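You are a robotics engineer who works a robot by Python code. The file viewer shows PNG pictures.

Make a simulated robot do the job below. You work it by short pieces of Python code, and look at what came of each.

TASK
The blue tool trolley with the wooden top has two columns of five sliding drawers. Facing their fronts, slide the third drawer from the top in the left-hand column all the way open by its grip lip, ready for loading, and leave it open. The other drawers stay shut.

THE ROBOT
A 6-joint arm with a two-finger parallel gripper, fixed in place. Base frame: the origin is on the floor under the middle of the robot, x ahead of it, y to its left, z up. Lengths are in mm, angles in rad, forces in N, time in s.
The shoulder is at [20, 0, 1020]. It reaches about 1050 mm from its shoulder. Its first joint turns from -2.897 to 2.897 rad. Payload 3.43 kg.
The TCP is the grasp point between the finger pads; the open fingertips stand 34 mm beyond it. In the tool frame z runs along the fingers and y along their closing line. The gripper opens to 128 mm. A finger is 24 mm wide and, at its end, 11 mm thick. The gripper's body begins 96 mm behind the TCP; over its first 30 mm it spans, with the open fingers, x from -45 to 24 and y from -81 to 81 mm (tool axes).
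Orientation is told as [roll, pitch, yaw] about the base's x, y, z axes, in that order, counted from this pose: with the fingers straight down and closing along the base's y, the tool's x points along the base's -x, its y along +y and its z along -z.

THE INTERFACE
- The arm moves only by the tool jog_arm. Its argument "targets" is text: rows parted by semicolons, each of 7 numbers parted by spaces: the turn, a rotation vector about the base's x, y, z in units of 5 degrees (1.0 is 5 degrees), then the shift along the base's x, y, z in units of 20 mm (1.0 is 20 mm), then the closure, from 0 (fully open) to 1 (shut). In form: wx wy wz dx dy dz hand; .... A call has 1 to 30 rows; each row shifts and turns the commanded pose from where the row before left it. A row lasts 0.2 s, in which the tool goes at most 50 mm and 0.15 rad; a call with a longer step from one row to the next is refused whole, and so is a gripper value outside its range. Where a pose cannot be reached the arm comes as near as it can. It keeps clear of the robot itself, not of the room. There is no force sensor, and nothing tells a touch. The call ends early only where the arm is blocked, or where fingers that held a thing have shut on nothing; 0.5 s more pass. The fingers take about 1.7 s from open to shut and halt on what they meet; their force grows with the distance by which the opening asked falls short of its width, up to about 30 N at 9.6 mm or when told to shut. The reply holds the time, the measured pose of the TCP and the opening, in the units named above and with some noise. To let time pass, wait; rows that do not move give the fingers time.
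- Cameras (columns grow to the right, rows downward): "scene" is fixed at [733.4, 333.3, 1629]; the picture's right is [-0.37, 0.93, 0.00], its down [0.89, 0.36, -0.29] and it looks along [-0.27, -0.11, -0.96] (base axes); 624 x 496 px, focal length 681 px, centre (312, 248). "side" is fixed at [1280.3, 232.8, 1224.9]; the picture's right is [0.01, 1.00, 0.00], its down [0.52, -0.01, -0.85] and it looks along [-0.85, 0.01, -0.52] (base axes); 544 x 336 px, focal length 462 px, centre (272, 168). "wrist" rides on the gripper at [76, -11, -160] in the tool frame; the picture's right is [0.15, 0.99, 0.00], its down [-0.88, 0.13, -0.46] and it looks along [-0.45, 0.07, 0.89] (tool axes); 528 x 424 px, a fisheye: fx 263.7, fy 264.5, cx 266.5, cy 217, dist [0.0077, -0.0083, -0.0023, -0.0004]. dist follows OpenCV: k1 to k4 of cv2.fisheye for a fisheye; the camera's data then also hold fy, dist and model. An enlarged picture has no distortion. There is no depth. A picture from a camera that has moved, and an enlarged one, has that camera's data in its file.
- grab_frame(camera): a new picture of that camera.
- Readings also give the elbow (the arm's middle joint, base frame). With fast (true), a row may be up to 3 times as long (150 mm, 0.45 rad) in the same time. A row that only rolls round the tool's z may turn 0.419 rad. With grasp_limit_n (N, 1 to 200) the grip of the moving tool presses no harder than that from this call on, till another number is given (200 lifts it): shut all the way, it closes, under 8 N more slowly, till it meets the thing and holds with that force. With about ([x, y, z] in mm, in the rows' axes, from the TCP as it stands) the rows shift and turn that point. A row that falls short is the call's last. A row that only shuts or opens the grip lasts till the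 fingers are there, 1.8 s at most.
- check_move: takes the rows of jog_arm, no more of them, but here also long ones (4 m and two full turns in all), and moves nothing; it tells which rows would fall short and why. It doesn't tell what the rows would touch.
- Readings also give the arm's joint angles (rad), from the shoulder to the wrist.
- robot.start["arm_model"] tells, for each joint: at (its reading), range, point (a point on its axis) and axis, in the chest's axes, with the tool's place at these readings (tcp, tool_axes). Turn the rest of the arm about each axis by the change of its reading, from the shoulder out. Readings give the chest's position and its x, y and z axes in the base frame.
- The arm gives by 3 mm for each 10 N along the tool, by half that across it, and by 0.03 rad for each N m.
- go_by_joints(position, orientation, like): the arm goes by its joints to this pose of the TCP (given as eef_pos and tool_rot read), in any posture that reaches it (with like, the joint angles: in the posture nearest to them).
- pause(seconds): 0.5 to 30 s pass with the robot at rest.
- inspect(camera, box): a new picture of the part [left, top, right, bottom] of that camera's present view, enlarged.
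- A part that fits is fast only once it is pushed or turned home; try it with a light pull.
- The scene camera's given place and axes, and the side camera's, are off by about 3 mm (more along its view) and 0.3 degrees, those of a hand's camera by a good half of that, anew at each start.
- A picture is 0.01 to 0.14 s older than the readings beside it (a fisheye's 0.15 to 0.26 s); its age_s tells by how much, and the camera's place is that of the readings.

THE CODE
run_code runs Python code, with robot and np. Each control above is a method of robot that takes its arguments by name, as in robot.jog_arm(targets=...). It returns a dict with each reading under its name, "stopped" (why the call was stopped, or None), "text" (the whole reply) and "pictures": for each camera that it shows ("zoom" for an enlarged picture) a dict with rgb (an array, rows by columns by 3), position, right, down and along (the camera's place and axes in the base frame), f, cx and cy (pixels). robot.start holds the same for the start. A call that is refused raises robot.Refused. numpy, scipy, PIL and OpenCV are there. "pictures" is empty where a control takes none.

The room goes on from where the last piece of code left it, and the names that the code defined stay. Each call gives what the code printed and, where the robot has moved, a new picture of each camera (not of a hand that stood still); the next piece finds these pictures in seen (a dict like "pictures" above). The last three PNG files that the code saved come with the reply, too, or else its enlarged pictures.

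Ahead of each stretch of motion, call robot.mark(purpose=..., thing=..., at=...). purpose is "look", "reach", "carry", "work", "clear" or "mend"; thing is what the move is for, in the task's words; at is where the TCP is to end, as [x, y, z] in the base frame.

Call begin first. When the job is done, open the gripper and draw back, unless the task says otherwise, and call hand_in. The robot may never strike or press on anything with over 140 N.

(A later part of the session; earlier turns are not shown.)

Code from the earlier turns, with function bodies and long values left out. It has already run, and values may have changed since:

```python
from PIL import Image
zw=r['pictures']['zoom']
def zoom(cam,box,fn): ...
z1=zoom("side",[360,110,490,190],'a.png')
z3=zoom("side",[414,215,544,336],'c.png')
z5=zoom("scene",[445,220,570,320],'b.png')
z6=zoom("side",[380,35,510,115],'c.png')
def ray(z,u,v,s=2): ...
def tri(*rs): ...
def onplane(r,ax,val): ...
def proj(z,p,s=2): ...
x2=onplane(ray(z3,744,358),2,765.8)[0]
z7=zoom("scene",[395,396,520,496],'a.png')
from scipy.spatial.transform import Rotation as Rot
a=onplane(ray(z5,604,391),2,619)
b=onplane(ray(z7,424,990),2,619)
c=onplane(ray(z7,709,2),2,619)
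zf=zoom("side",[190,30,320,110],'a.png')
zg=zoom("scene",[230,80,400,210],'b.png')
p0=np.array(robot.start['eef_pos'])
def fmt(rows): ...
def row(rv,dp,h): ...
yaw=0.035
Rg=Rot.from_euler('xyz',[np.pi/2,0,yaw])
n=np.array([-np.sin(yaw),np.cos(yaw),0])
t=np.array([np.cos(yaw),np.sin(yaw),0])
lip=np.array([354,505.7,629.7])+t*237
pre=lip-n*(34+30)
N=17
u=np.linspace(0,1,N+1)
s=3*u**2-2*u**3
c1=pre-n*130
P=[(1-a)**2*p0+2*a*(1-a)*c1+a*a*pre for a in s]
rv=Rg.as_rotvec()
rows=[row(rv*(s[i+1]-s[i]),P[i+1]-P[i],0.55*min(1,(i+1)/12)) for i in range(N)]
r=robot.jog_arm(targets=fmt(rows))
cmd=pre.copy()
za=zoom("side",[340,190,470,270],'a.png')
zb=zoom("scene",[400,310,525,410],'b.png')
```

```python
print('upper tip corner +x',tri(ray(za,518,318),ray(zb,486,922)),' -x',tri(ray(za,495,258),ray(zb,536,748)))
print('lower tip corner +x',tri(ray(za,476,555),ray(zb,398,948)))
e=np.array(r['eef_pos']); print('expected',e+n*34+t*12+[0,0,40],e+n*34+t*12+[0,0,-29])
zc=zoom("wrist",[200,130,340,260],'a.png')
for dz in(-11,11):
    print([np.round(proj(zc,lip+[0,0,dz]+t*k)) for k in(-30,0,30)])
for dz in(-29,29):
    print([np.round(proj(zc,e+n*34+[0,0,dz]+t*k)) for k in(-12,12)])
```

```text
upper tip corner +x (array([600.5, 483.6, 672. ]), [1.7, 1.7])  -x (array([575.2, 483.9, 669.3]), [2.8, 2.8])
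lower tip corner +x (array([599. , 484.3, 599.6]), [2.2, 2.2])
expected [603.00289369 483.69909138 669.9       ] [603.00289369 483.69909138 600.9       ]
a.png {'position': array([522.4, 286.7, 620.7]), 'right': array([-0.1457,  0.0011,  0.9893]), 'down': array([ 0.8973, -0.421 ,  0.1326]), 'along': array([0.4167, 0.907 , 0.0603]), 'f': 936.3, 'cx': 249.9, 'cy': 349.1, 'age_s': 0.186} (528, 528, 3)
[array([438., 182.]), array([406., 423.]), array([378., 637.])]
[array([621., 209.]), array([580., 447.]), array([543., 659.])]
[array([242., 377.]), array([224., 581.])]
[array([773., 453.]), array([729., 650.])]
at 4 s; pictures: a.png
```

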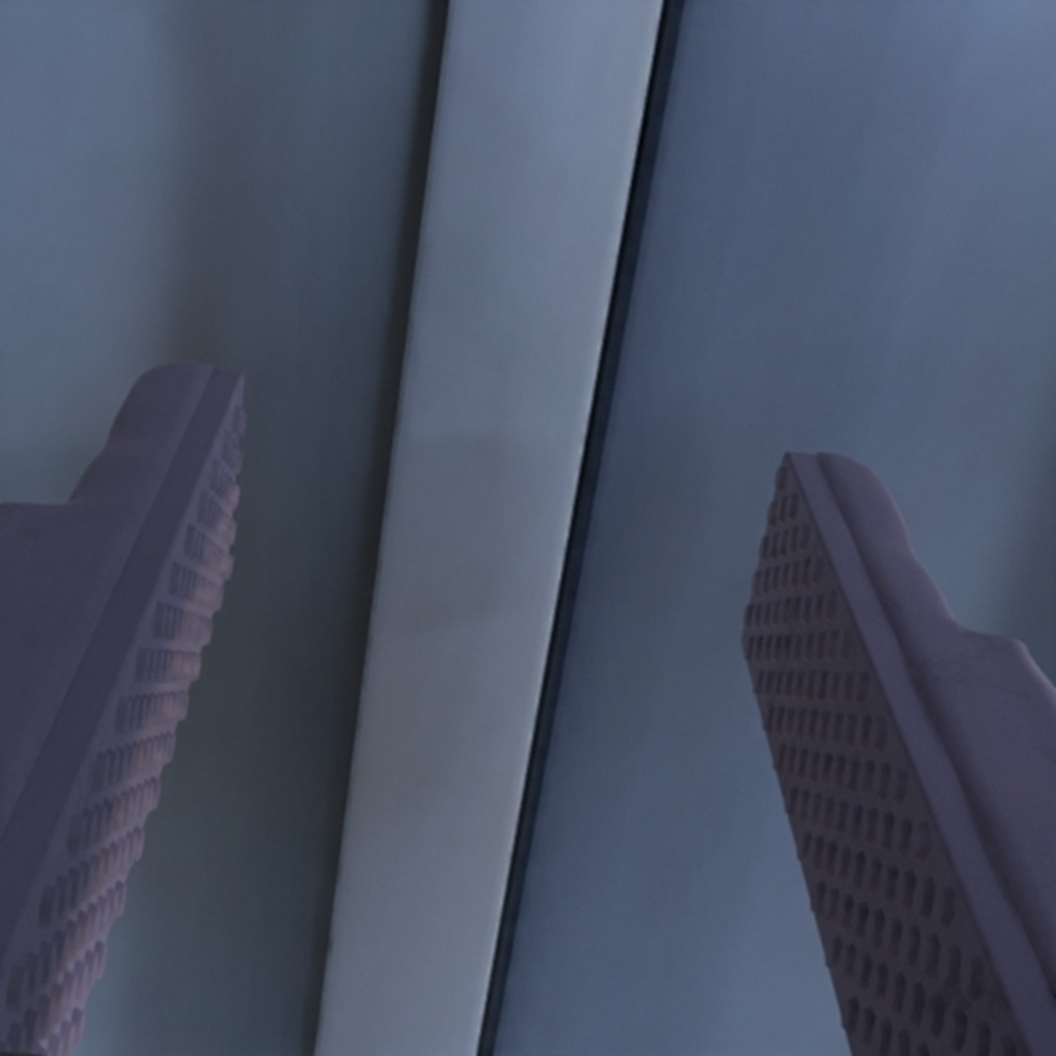

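```python
g=lip-n*9.5; g[2]=628.7
N=5
u=np.linspace(0,1,N+1); s=3*u**2-2*u**3
rows=[row(np.zeros(3),(g-cmd)*(s[i+1]-s[i]),0.55+0.03*(i+1)) for i in range(N)]+[row(np.zeros(3),np.zeros(3),1)]
robot.mark(purpose="reach",thing="grip lip of the third drawer from the top in the left-hand column",at=list(map(float,g)))
r=robot.jog_arm(targets=fmt(rows)); print(r['text']); print(g)
cmd=g.copy()
za=zoom("side",[340,190,470,270],'a.png')
```

```text
time: 7.2
eef_pos: [589.6, 504.6, 629.1]
tool_rot: [1.571, 0.001, 0.034]
finger_gap: 24.2
joint angles: [-0.414, 1.628, 0.0, 0.986, 1.902, 1.384, -1.077]
elbow: [383.7, 157.7, 955.4]
joints allow a turn about the tool's z of: [4.014, -1.92]
chest position: [0.1, 0.3, 1017.9]
chest axes: [[1.0, 0.0, -0.0006], [0.0, 1.0, -0.0001], [0.0006, 0.0001, 1.0]]
[591.18728444 504.4991247  628.7       ]
a.png {'position': array([1280.3,  232.8, 1224.9]), 'right': array([0.0109, 0.9999, 0.    ]), 'down': array([ 0.5245, -0.0057, -0.8514]), 'along': array([-0.8514,  0.0093, -0.5245]), 'f': 1931.5, 'cx': -284.6, 'cy': -91.4, 'age_s': 0.046} (336, 544, 3)
at 7 s; pictures: scene, wrist, side, a.png
```

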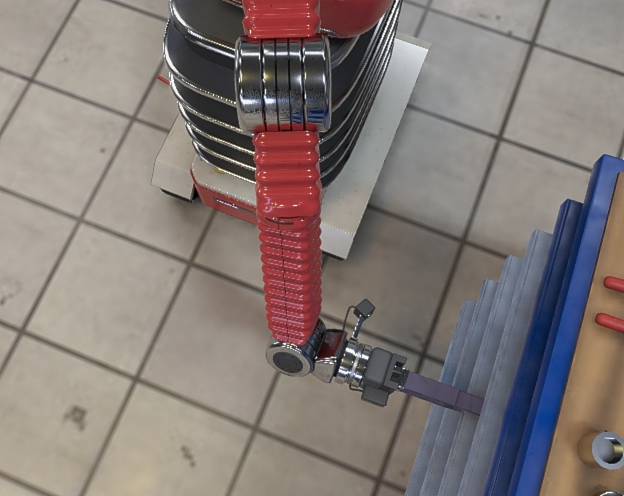

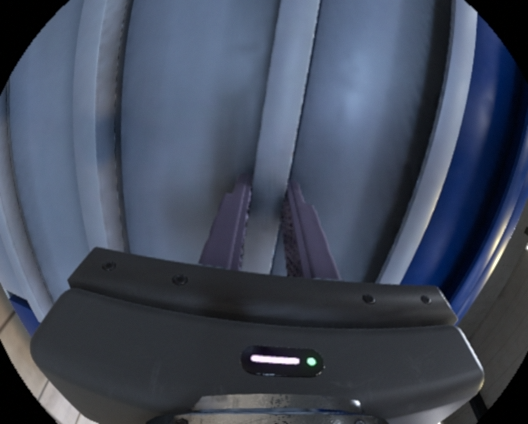

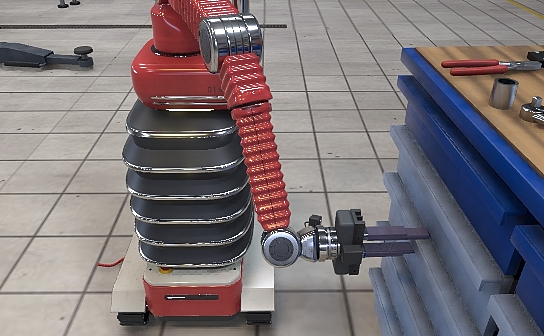

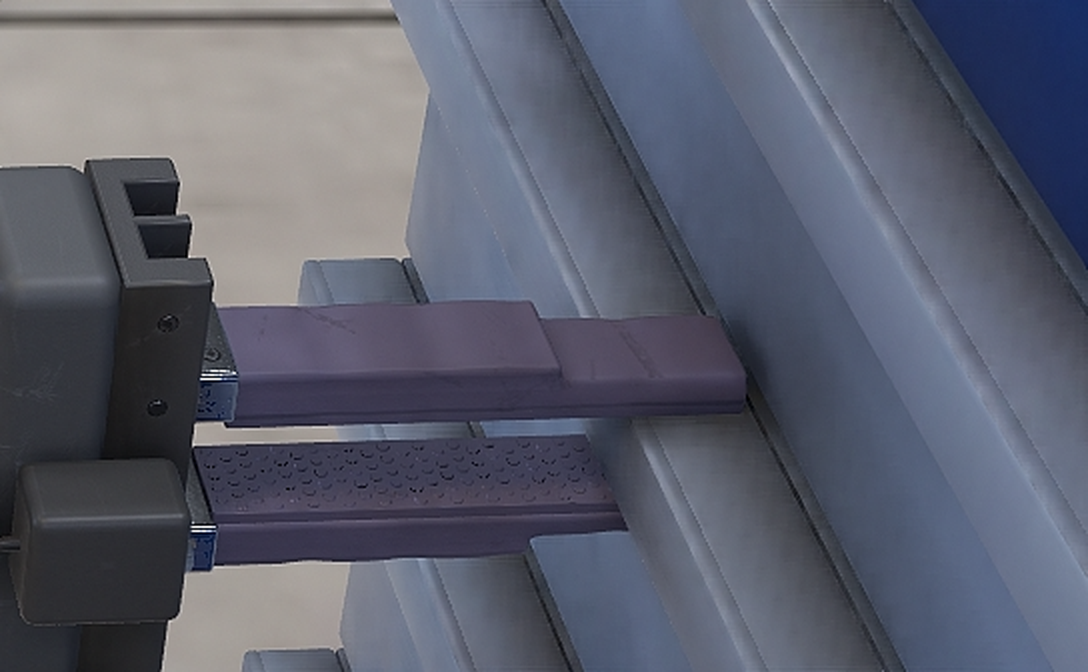

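```python
def pull(steps):
    global cmd
    rows=[row(np.zeros(3),-n*d,1) for d in steps]
    r=robot.jog_arm(targets=fmt(rows)); cmd=cmd-n*sum(steps)
    e=np.array(r['eef_pos'])
    print(r['text']); print('cmd',cmd.round(1),'out',round((g-e)@n,1),'lag n,t,z',round((e-cmd)@n,1),round((e-cmd)@t,1),round(e[2]-cmd[2],1))
    return r
robot.mark(purpose="work",thing="third drawer from the top in the left-hand column",at=list(map(float,g-n*350)))
r=pull([2,4,6,9,12,15,18,18,18,18,18,18,18,18,14,9,5])
za=zoom("side",[240,190,370,270],'a.png')
```

```text
time: 11.0
eef_pos: [597.9, 285.5, 627.2]
tool_rot: [1.57, 0.002, 0.037]
finger_gap: 24.2
joint angles: [-0.059, 1.553, 0.0, 1.203, 1.592, 1.562, -1.185]
elbow: [420.6, 22.5, 987.2]
joints allow a turn about the tool's z of: [4.189, -1.745]
chest position: [0.3, 0.3, 1017.9]
chest axes: [[1.0, 0.0, -0.0009], [0.0, 1.0, -0.0002], [0.0009, 0.0002, 1.0]]
cmd [598.9 284.6 628.7] out 219.1 lag n,t,z 0.9 -1.0 -1.5
a.png {'position': array([1280.3,  232.8, 1224.9]), 'right': array([0.0109, 0.9999, 0.    ]), 'down': array([ 0.5245, -0.0057, -0.8514]), 'along': array([-0.8514,  0.0093, -0.5245]), 'f': 1931.5, 'cx': 133.9, 'cy': -91.4, 'age_s': 0.024} (336, 544, 3)
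at 11 s; pictures: scene, wrist, side, a.png
```

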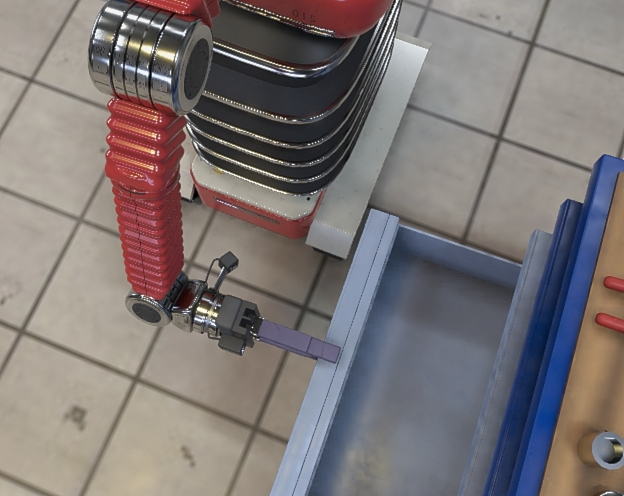

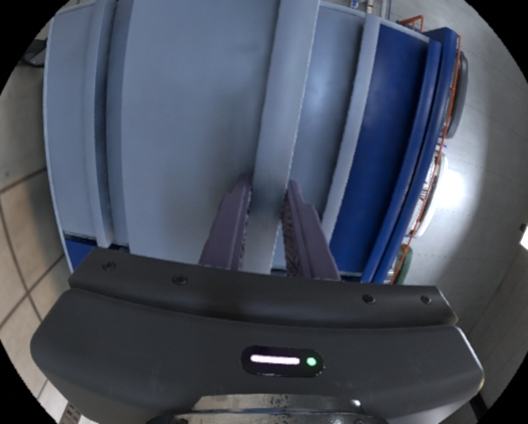

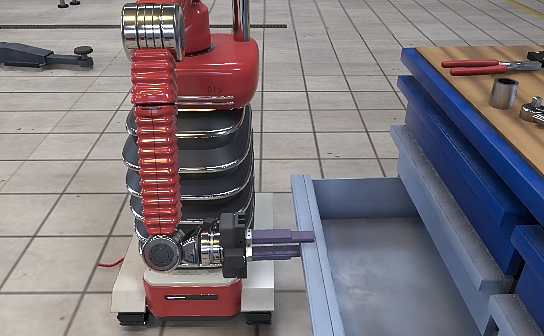

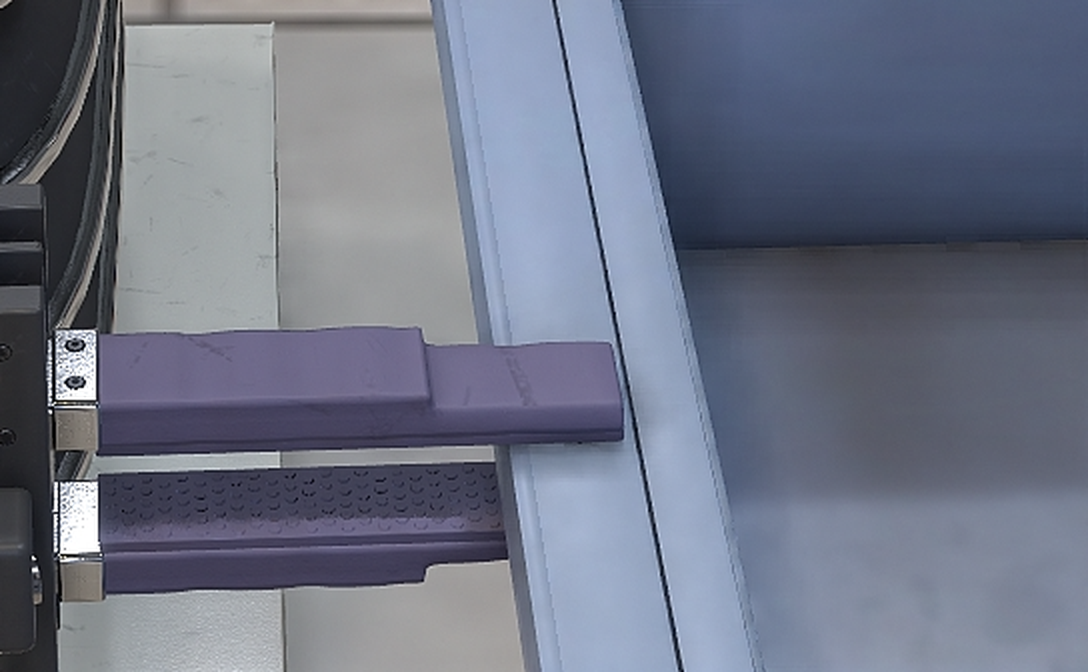

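```python
from PIL import ImageDraw
im=Image.fromarray(zw['rgb']).resize((1584,1584),Image.LANCZOS); d=ImageDraw.Draw(im)
c0=np.array([311,519,931.])
for dep in(0,300,400,500,600):
    pts=[proj(zw,c0+n*dep+t*k,3) for k in(300,1070)]
    d.line(pts,fill=(0,255,0)); d.text(pts[1],str(dep))
im.crop((700,600,1584,1500)).save('a.png')
zb=zoom("side",[380,150,544,336],'b.png')
zc=zoom("wrist",[0,0,160,200],'c.png')
```

```text
b.png {'position': array([1280.3,  232.8, 1224.9]), 'right': array([0.0109, 0.9999, 0.    ]), 'down': array([ 0.5245, -0.0057, -0.8514]), 'along': array([-0.8514,  0.0093, -0.5245]), 'f': 833.8, 'cx': 52.6, 'cy': 32.5, 'age_s': 0.024} (336, 544, 3)
c.png {'position': array([526.8, 122.3, 617.5]), 'right': array([-0.1464, -0.0047,  0.9892]), 'down': array([ 0.8964, -0.4236,  0.1305]), 'along': array([0.4184, 0.9059, 0.0662]), 'f': 254.3, 'cx': 545.1, 'cy': 545.1, 'age_s': 0.182} (528, 528, 3)
at 11 s; pictures: a.png, b.png, c.png
```

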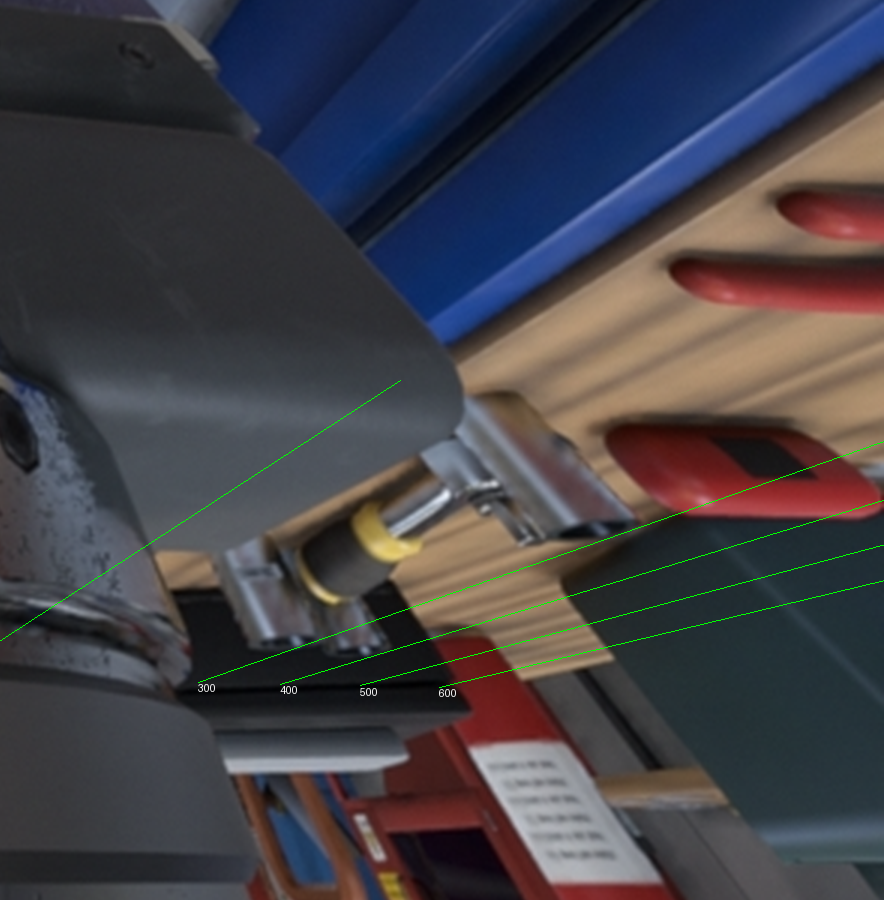

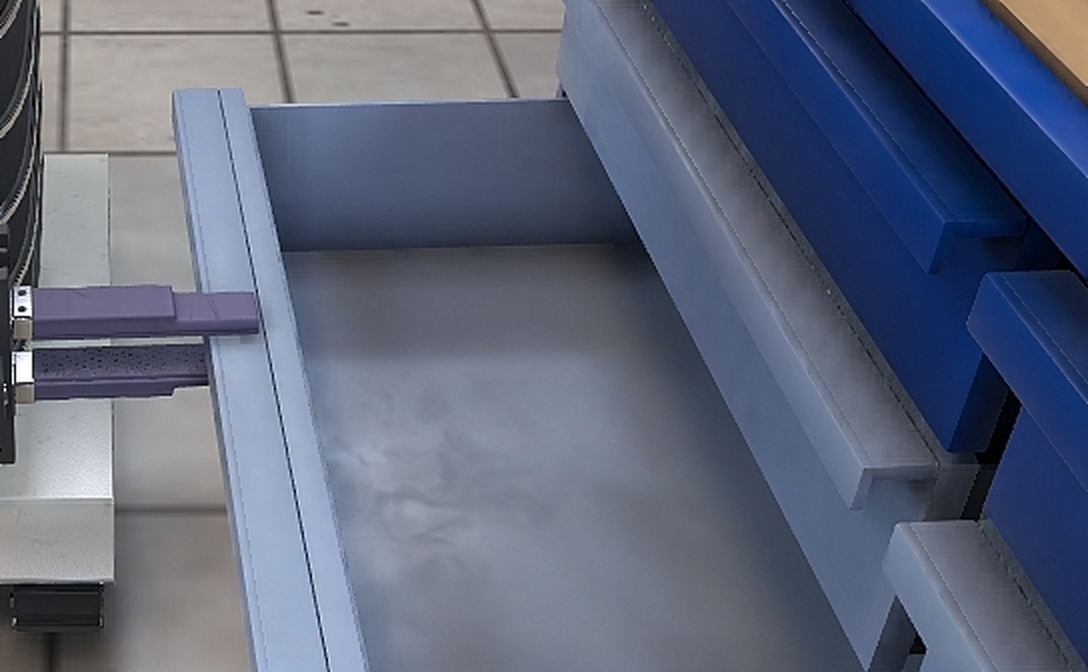

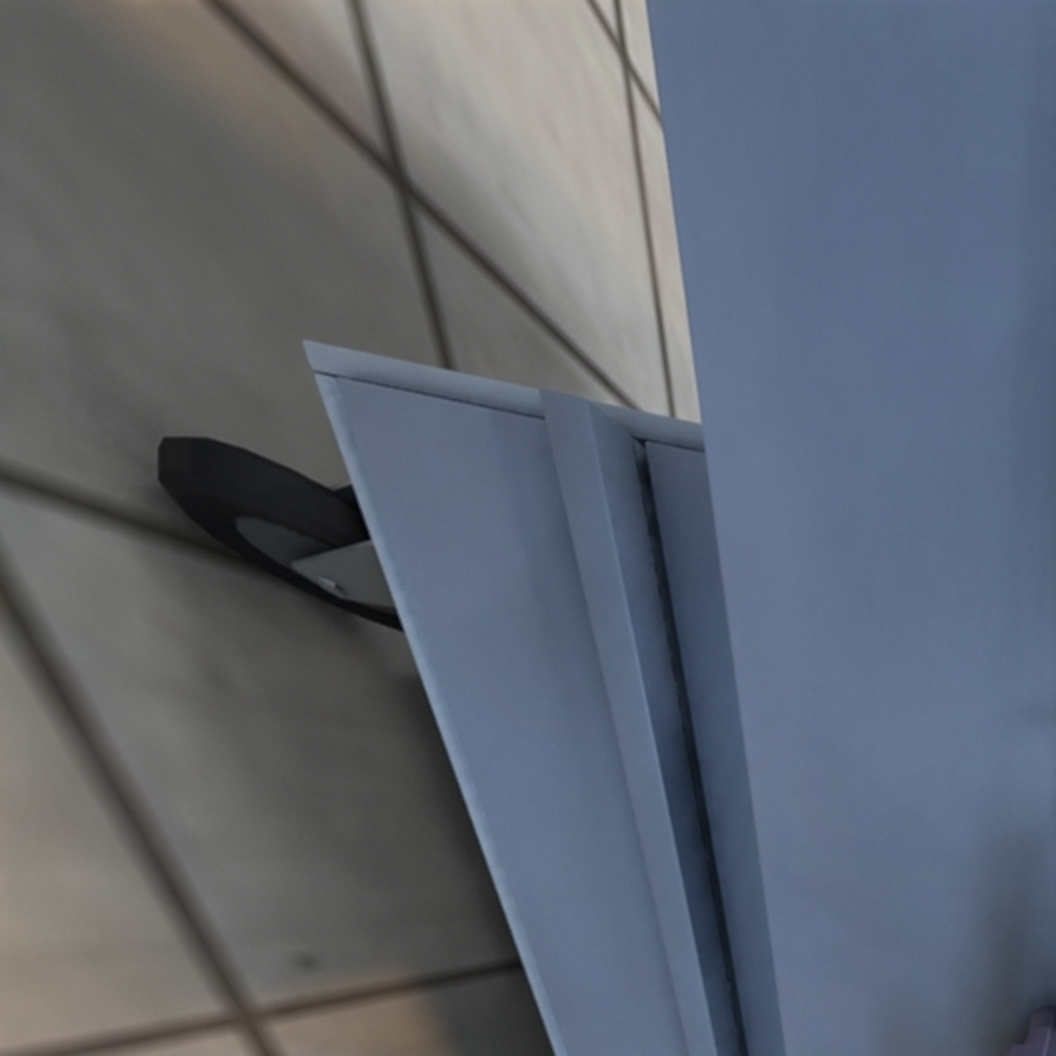

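```python
import cv2
def trolley_shift():
    z=robot.inspect(camera="side",box=[380,35,510,115])['pictures']['zoom']
    A=z6['rgb'][85:185,240:420]; B=z['rgb']
    m=cv2.matchTemplate(np.ascontiguousarray(B),np.ascontiguousarray(A),cv2.TM_CCOEFF_NORMED)
    _,q,_,loc=cv2.minMaxLoc(m)
    return (loc[0]-240)*0.45,(loc[1]-85)*0.45,q
print(robot.check_move(targets=fmt([row(np.zeros(3),-n*50,1)]*7))['text'])
def pull(steps):
    global cmd
    rows=[row(np.zeros(3),-n*d,1) for d in steps]
    r=robot.jog_arm(targets=fmt(rows)); cmd=cmd-n*sum(steps)
    e=np.array(r['eef_pos']); sh=trolley_shift()
    print(r['stopped'],'gap',r['finger_gap'],'out',round((g-e)@n,1),'lag n,t,z',round((e-cmd)@n,1),round((e-cmd)@t,1),round(e[2]-cmd[2],1),sh)
    return r,(r['stopped'] is None and (e-cmd)@n<3.5 and abs(sh[0])<1.5 and r['finger_gap']>18)
robot.mark(purpose="work",thing="third drawer from the top in the left-hand column",at=list(map(float,g-n*420)))
r,ok=pull([6,12,18,18,18,16,12,7,3])
while ok and (g-cmd)@n<440:
    r,ok=pull([6,9,9,6])
print(r['text'])
```

```text
every row is in reach
None gap 24.2 out 330.5 lag n,t,z -0.5 -0.6 0.2 (0.0, 0.0, 0.9991632699966431)
None gap 24.2 out 359.2 lag n,t,z 0.8 -2.8 -1.1 (0.0, 0.0, 0.9991897940635681)
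None gap 24.2 out 389.3 lag n,t,z 0.7 -1.2 -0.8 (0.0, 0.0, 0.9992036819458008)
None gap 24.2 out 419.4 lag n,t,z 0.6 -1.9 -1.0 (0.0, 0.0, 0.9992232322692871)
None gap 24.2 out 449.6 lag n,t,z 0.4 -1.8 -1.0 (0.0, 0.0, 0.9992731213569641)
time: 17.8
eef_pos: [605.1, 55.1, 627.7]
tool_rot: [1.571, -0.001, 0.04]
finger_gap: 24.2
joint angles: [0.319, 1.618, 0.0, 1.016, 1.255, 1.742, -1.091]
elbow: [396.7, -123.3, 962.1]
joints allow a turn about the tool's z of: [4.014, -1.92]
chest position: [0.8, 1.0, 1018.5]
chest axes: [[1.0, 0.0, -0.0009], [0.0, 1.0, 0.0], [0.0009, 0.0, 1.0]]
at 18 s; pictures: scene, wrist, side, 038_zoom.png, 040_zoom.png, 042_zoom.png
```

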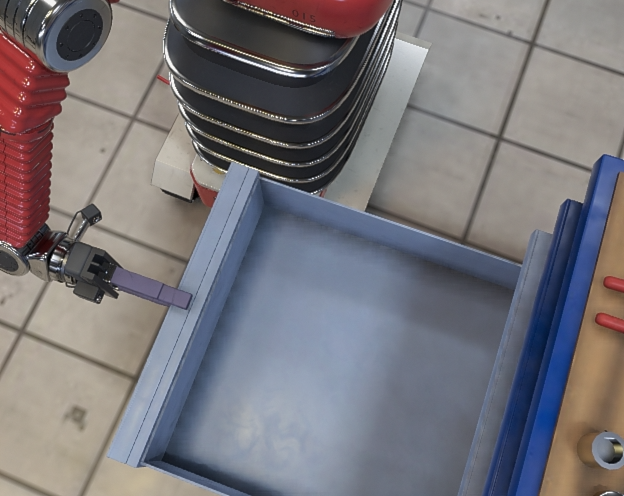

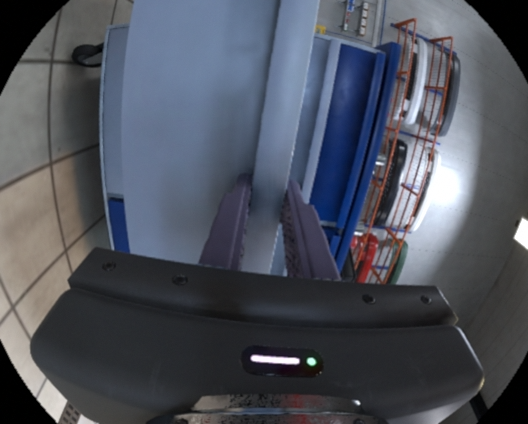

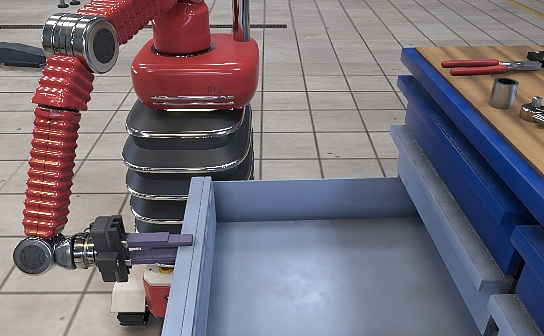

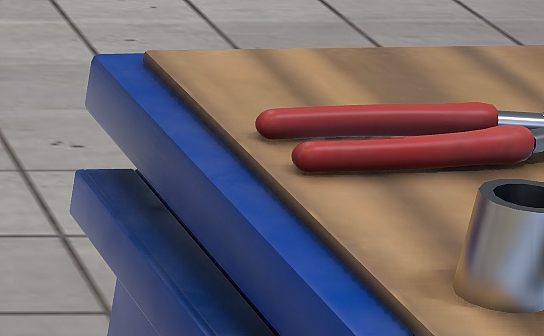

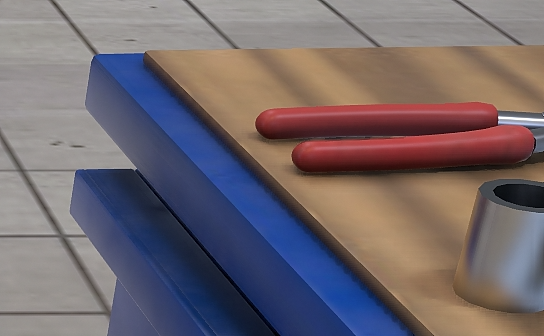

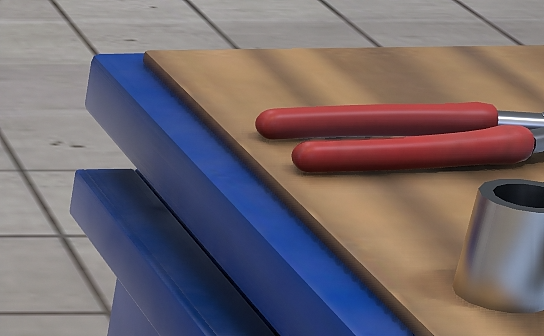

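```python
robot.mark(purpose="work",thing="third drawer from the top in the left-hand column",at=list(map(float,g-n*500)))
ok=True
while ok and (g-cmd)@n<540:
    r,ok=pull([5,8,7,5])
print(r['text'])
e=np.array(r['eef_pos'])
u,v=proj(seen['side'],e+n*20,1)
za=zoom("side",[int(u-65),int(v-40),int(u+65),int(v+40)],'a.png')
```

```text
None gap 24.2 out 474.6 lag n,t,z 0.4 -1.7 0.2 (0.0, 0.0, 0.9992895722389221)
None gap 24.2 out 500.9 lag n,t,z -0.9 -1.6 -0.9 (0.0, 0.0, 0.9992911219596863)
None gap 24.2 out 522.8 lag n,t,z 2.2 -1.9 0.0 (0.0, 0.0, 0.9992310404777527)
None gap 23.6 out 537.8 lag n,t,z 12.2 -2.6 -0.8 (0.0, 0.0, 0.9987943172454834)
time: 22.2
eef_pos: [607.4, -33.1, 627.9]
tool_rot: [1.567, 0.001, 0.042]
finger_gap: 23.6
joint angles: [0.443, 1.702, 0.0, 0.799, 1.171, 1.85, -0.988]
elbow: [370.4, -169.4, 927.9]
joints allow a turn about the tool's z of: [3.84, -1.92]
chest position: [0.5, 1.3, 1018.5]
chest axes: [[1.0, 0.0, -0.0006], [0.0, 1.0, -0.0003], [0.0006, 0.0003, 1.0]]
a.png {'position': array([1280.3,  232.8, 1224.9]), 'right': array([0.0109, 0.9999, 0.    ]), 'down': array([ 0.5245, -0.0057, -0.8514]), 'along': array([-0.8514,  0.0093, -0.5245]), 'f': 1931.5, 'cx': 828.6, 'cy': -171.0, 'age_s': 0.024} (336, 544, 3)
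at 22 s; pictures: scene, wrist, side, a.png
```

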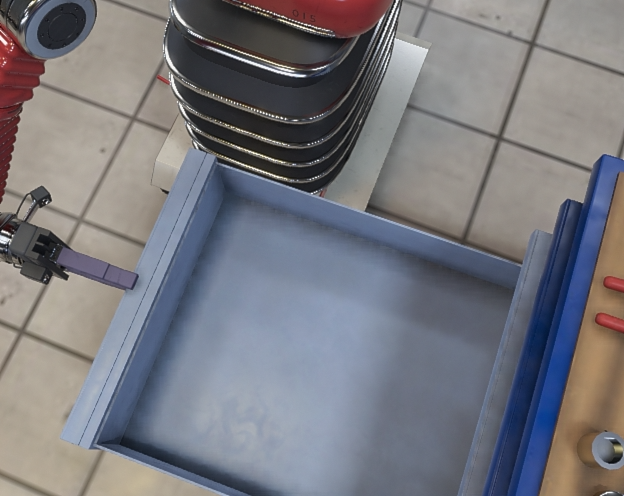

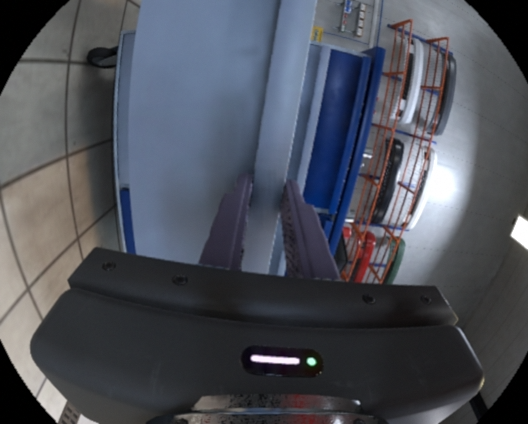

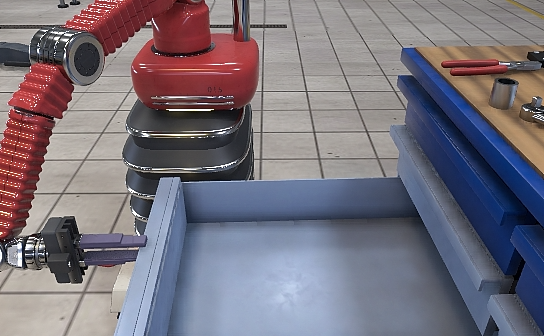

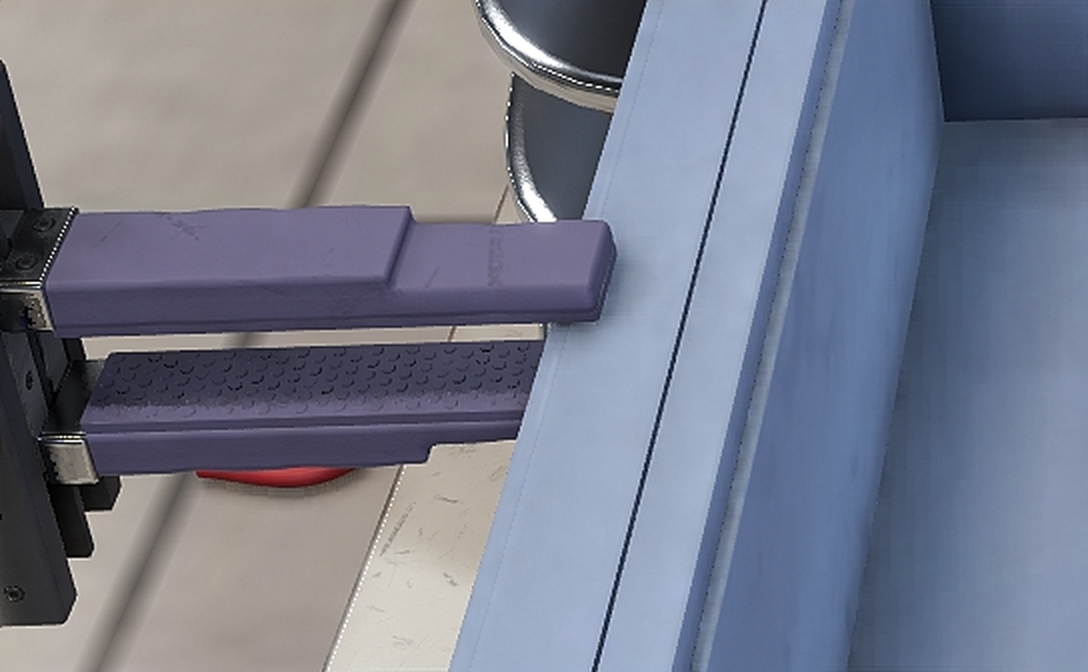

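```python
Z=np.zeros(3); up=np.array([0,0,1.])
rows=[row(Z,Z,0.6)]+[row(Z,-n*a+up*b,h) for a,b,h in[(6,0,0.48),(12,2,0.36),(16,6,0.24),(16,10,0.12),(12,12,0),(6,8,0),(2,3,0)]]
chk=robot.check_move(targets=fmt(rows))['text']; print(chk)
if 'every row is in reach' in chk:
    robot.mark(purpose="clear",thing="third drawer from the top in the left-hand column",at=list(map(float,cmd-n*70+up*41)))
    r=robot.jog_arm(targets=fmt(rows)); print(r['text'])
    za=zoom("side",[120,150,250,230],'a.png')
    zb=zoom("side",[360,60,544,336],'b.png')
    zc=zoom("wrist",[80,20,400,270],'c.png')
```

```text
every row is in reach
time: 25.5
eef_pos: [612.2, -115.5, 668.4]
tool_rot: [1.568, 0.002, 0.032]
finger_gap: 127.9
joint angles: [0.55, 1.705, 0.0, 0.648, 1.134, 1.969, -0.871]
elbow: [352.2, -203.1, 926.2]
joints allow a turn about the tool's z of: [3.84, -2.094]
chest position: [0.4, 1.0, 1018.5]
chest axes: [[1.0, 0.0, -0.0005], [0.0, 1.0, 0.0], [0.0005, 0.0, 1.0]]
a.png {'position': array([1280.3,  232.8, 1224.9]), 'right': array([0.0109, 0.9999, 0.    ]), 'down': array([ 0.5245, -0.0057, -0.8514]), 'along': array([-0.8514,  0.0093, -0.5245]), 'f': 1931.5, 'cx': 636.1, 'cy': 75.9, 'age_s': 0.033} (336, 544, 3)
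b.png {'position': array([1280.3,  232.8, 1224.9]), 'right': array([0.0109, 0.9999, 0.    ]), 'down': array([ 0.5245, -0.0057, -0.8514]), 'along': array([-0.8514,  0.0093, -0.5245]), 'f': 561.9, 'cx': 212.9, 'cy': 131.5, 'age_s': 0.033} (336, 544, 3)
c.png {'position': array([ 540.1, -279.2,  660.1]), 'right': array([-0.1459, -0.0023,  0.9893]), 'down': array([ 0.8949, -0.4265,  0.131 ]), 'along': array([0.4217, 0.9044, 0.0643]), 'f': 283.8, 'cx': 326.4, 'cy': 400.9, 'age_s': 0.19} (528, 528, 3)
at 26 s; pictures: scene, wrist, side, a.png, b.png, c.png
```

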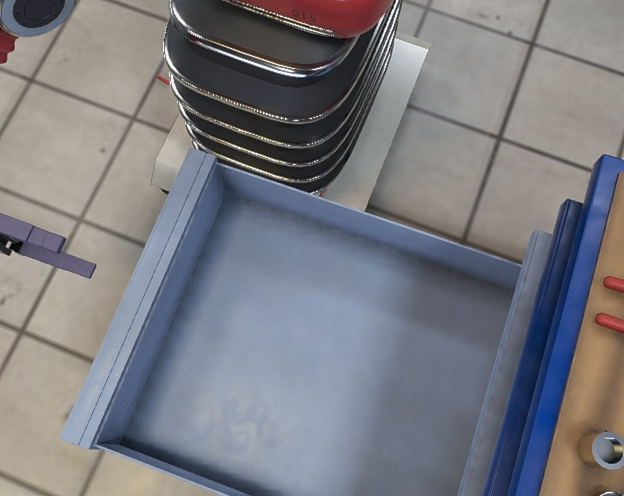

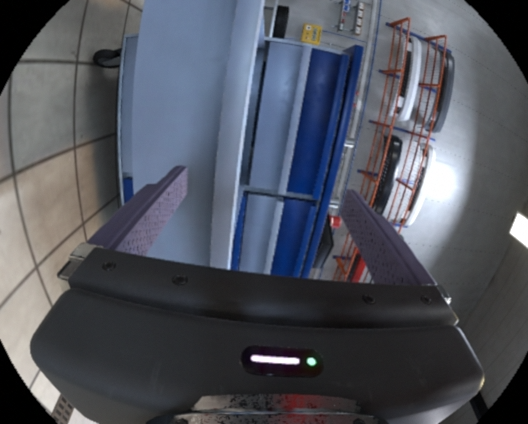

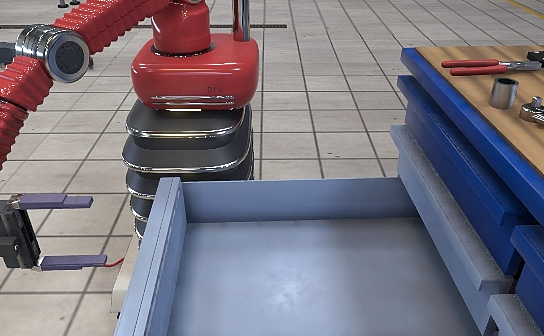

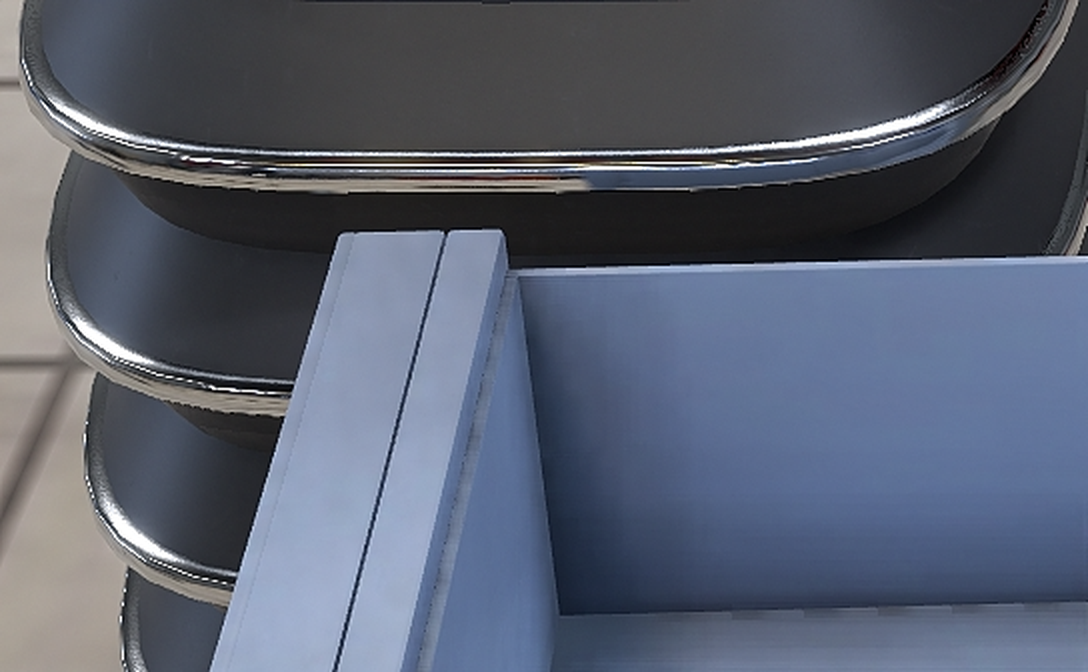

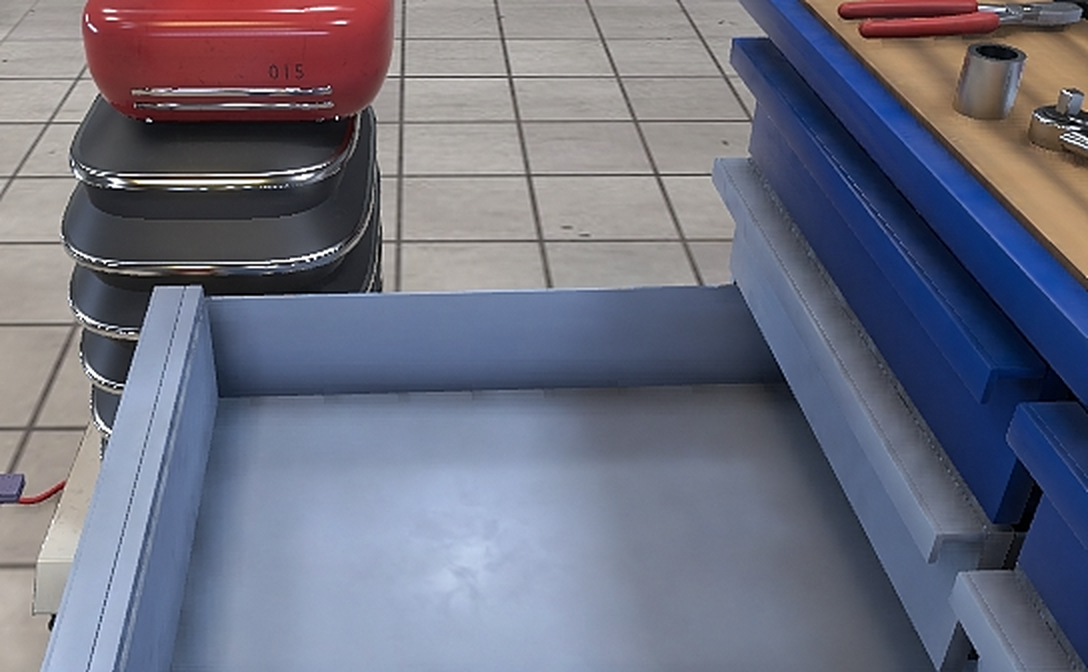

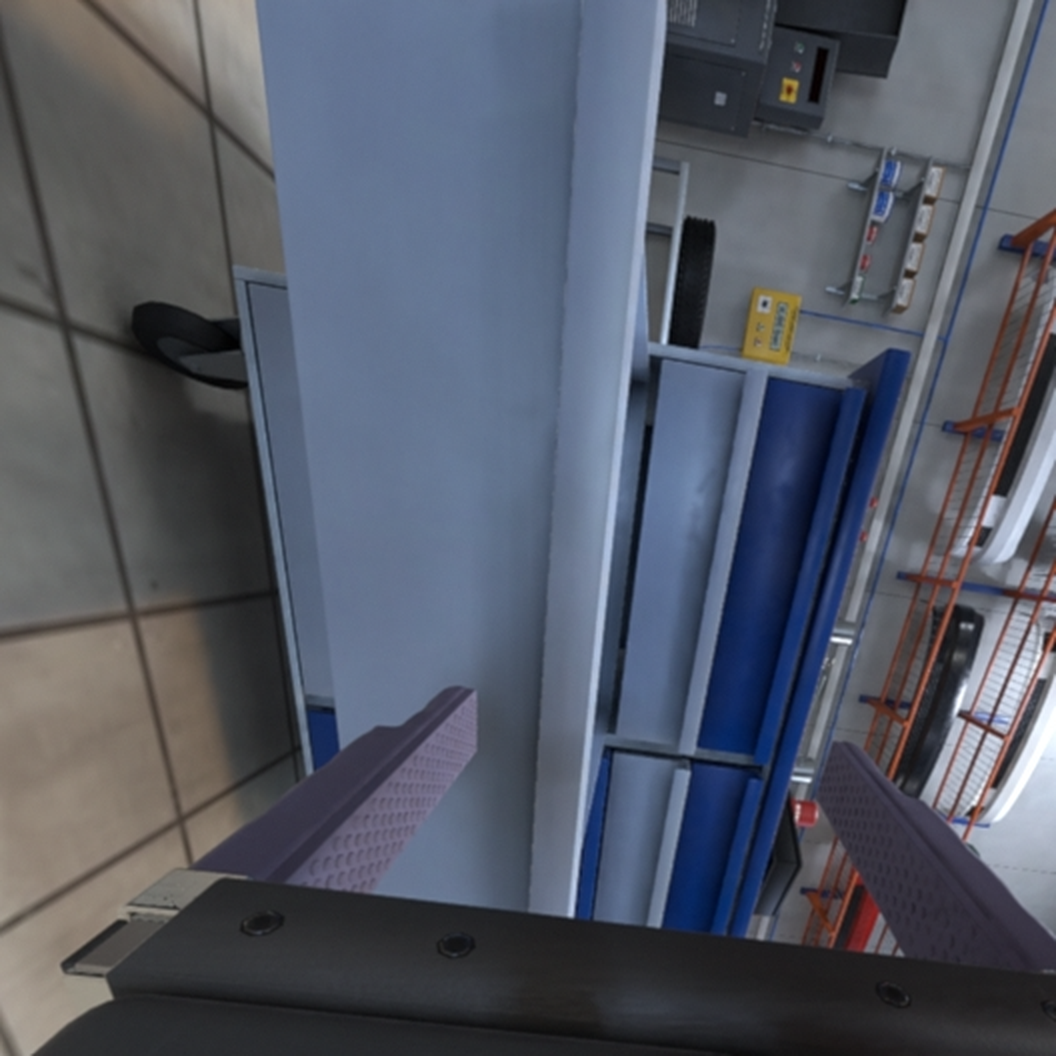

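```python
a=onplane(ray(za,338,233),2,640.3); b=onplane(ray(z1,197,523),2,640.3)
print(a,b,np.linalg.norm(a-b),trolley_shift())
```

```text
[371.7 -17.9 640.3] [354.  508.2 640.3] 526.3976633686741 (0.0, 0.0, 0.9986610412597656)
at 26 s; pictures: 060_zoom.png
```

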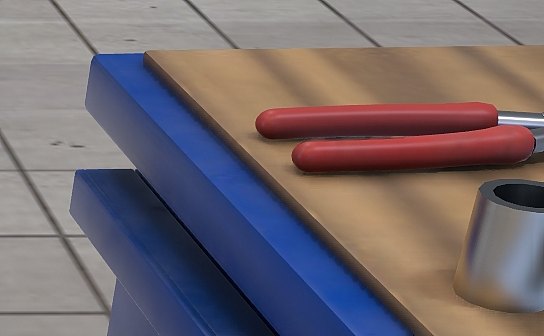

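Request:
hand_in()

```text
Handed in.
```

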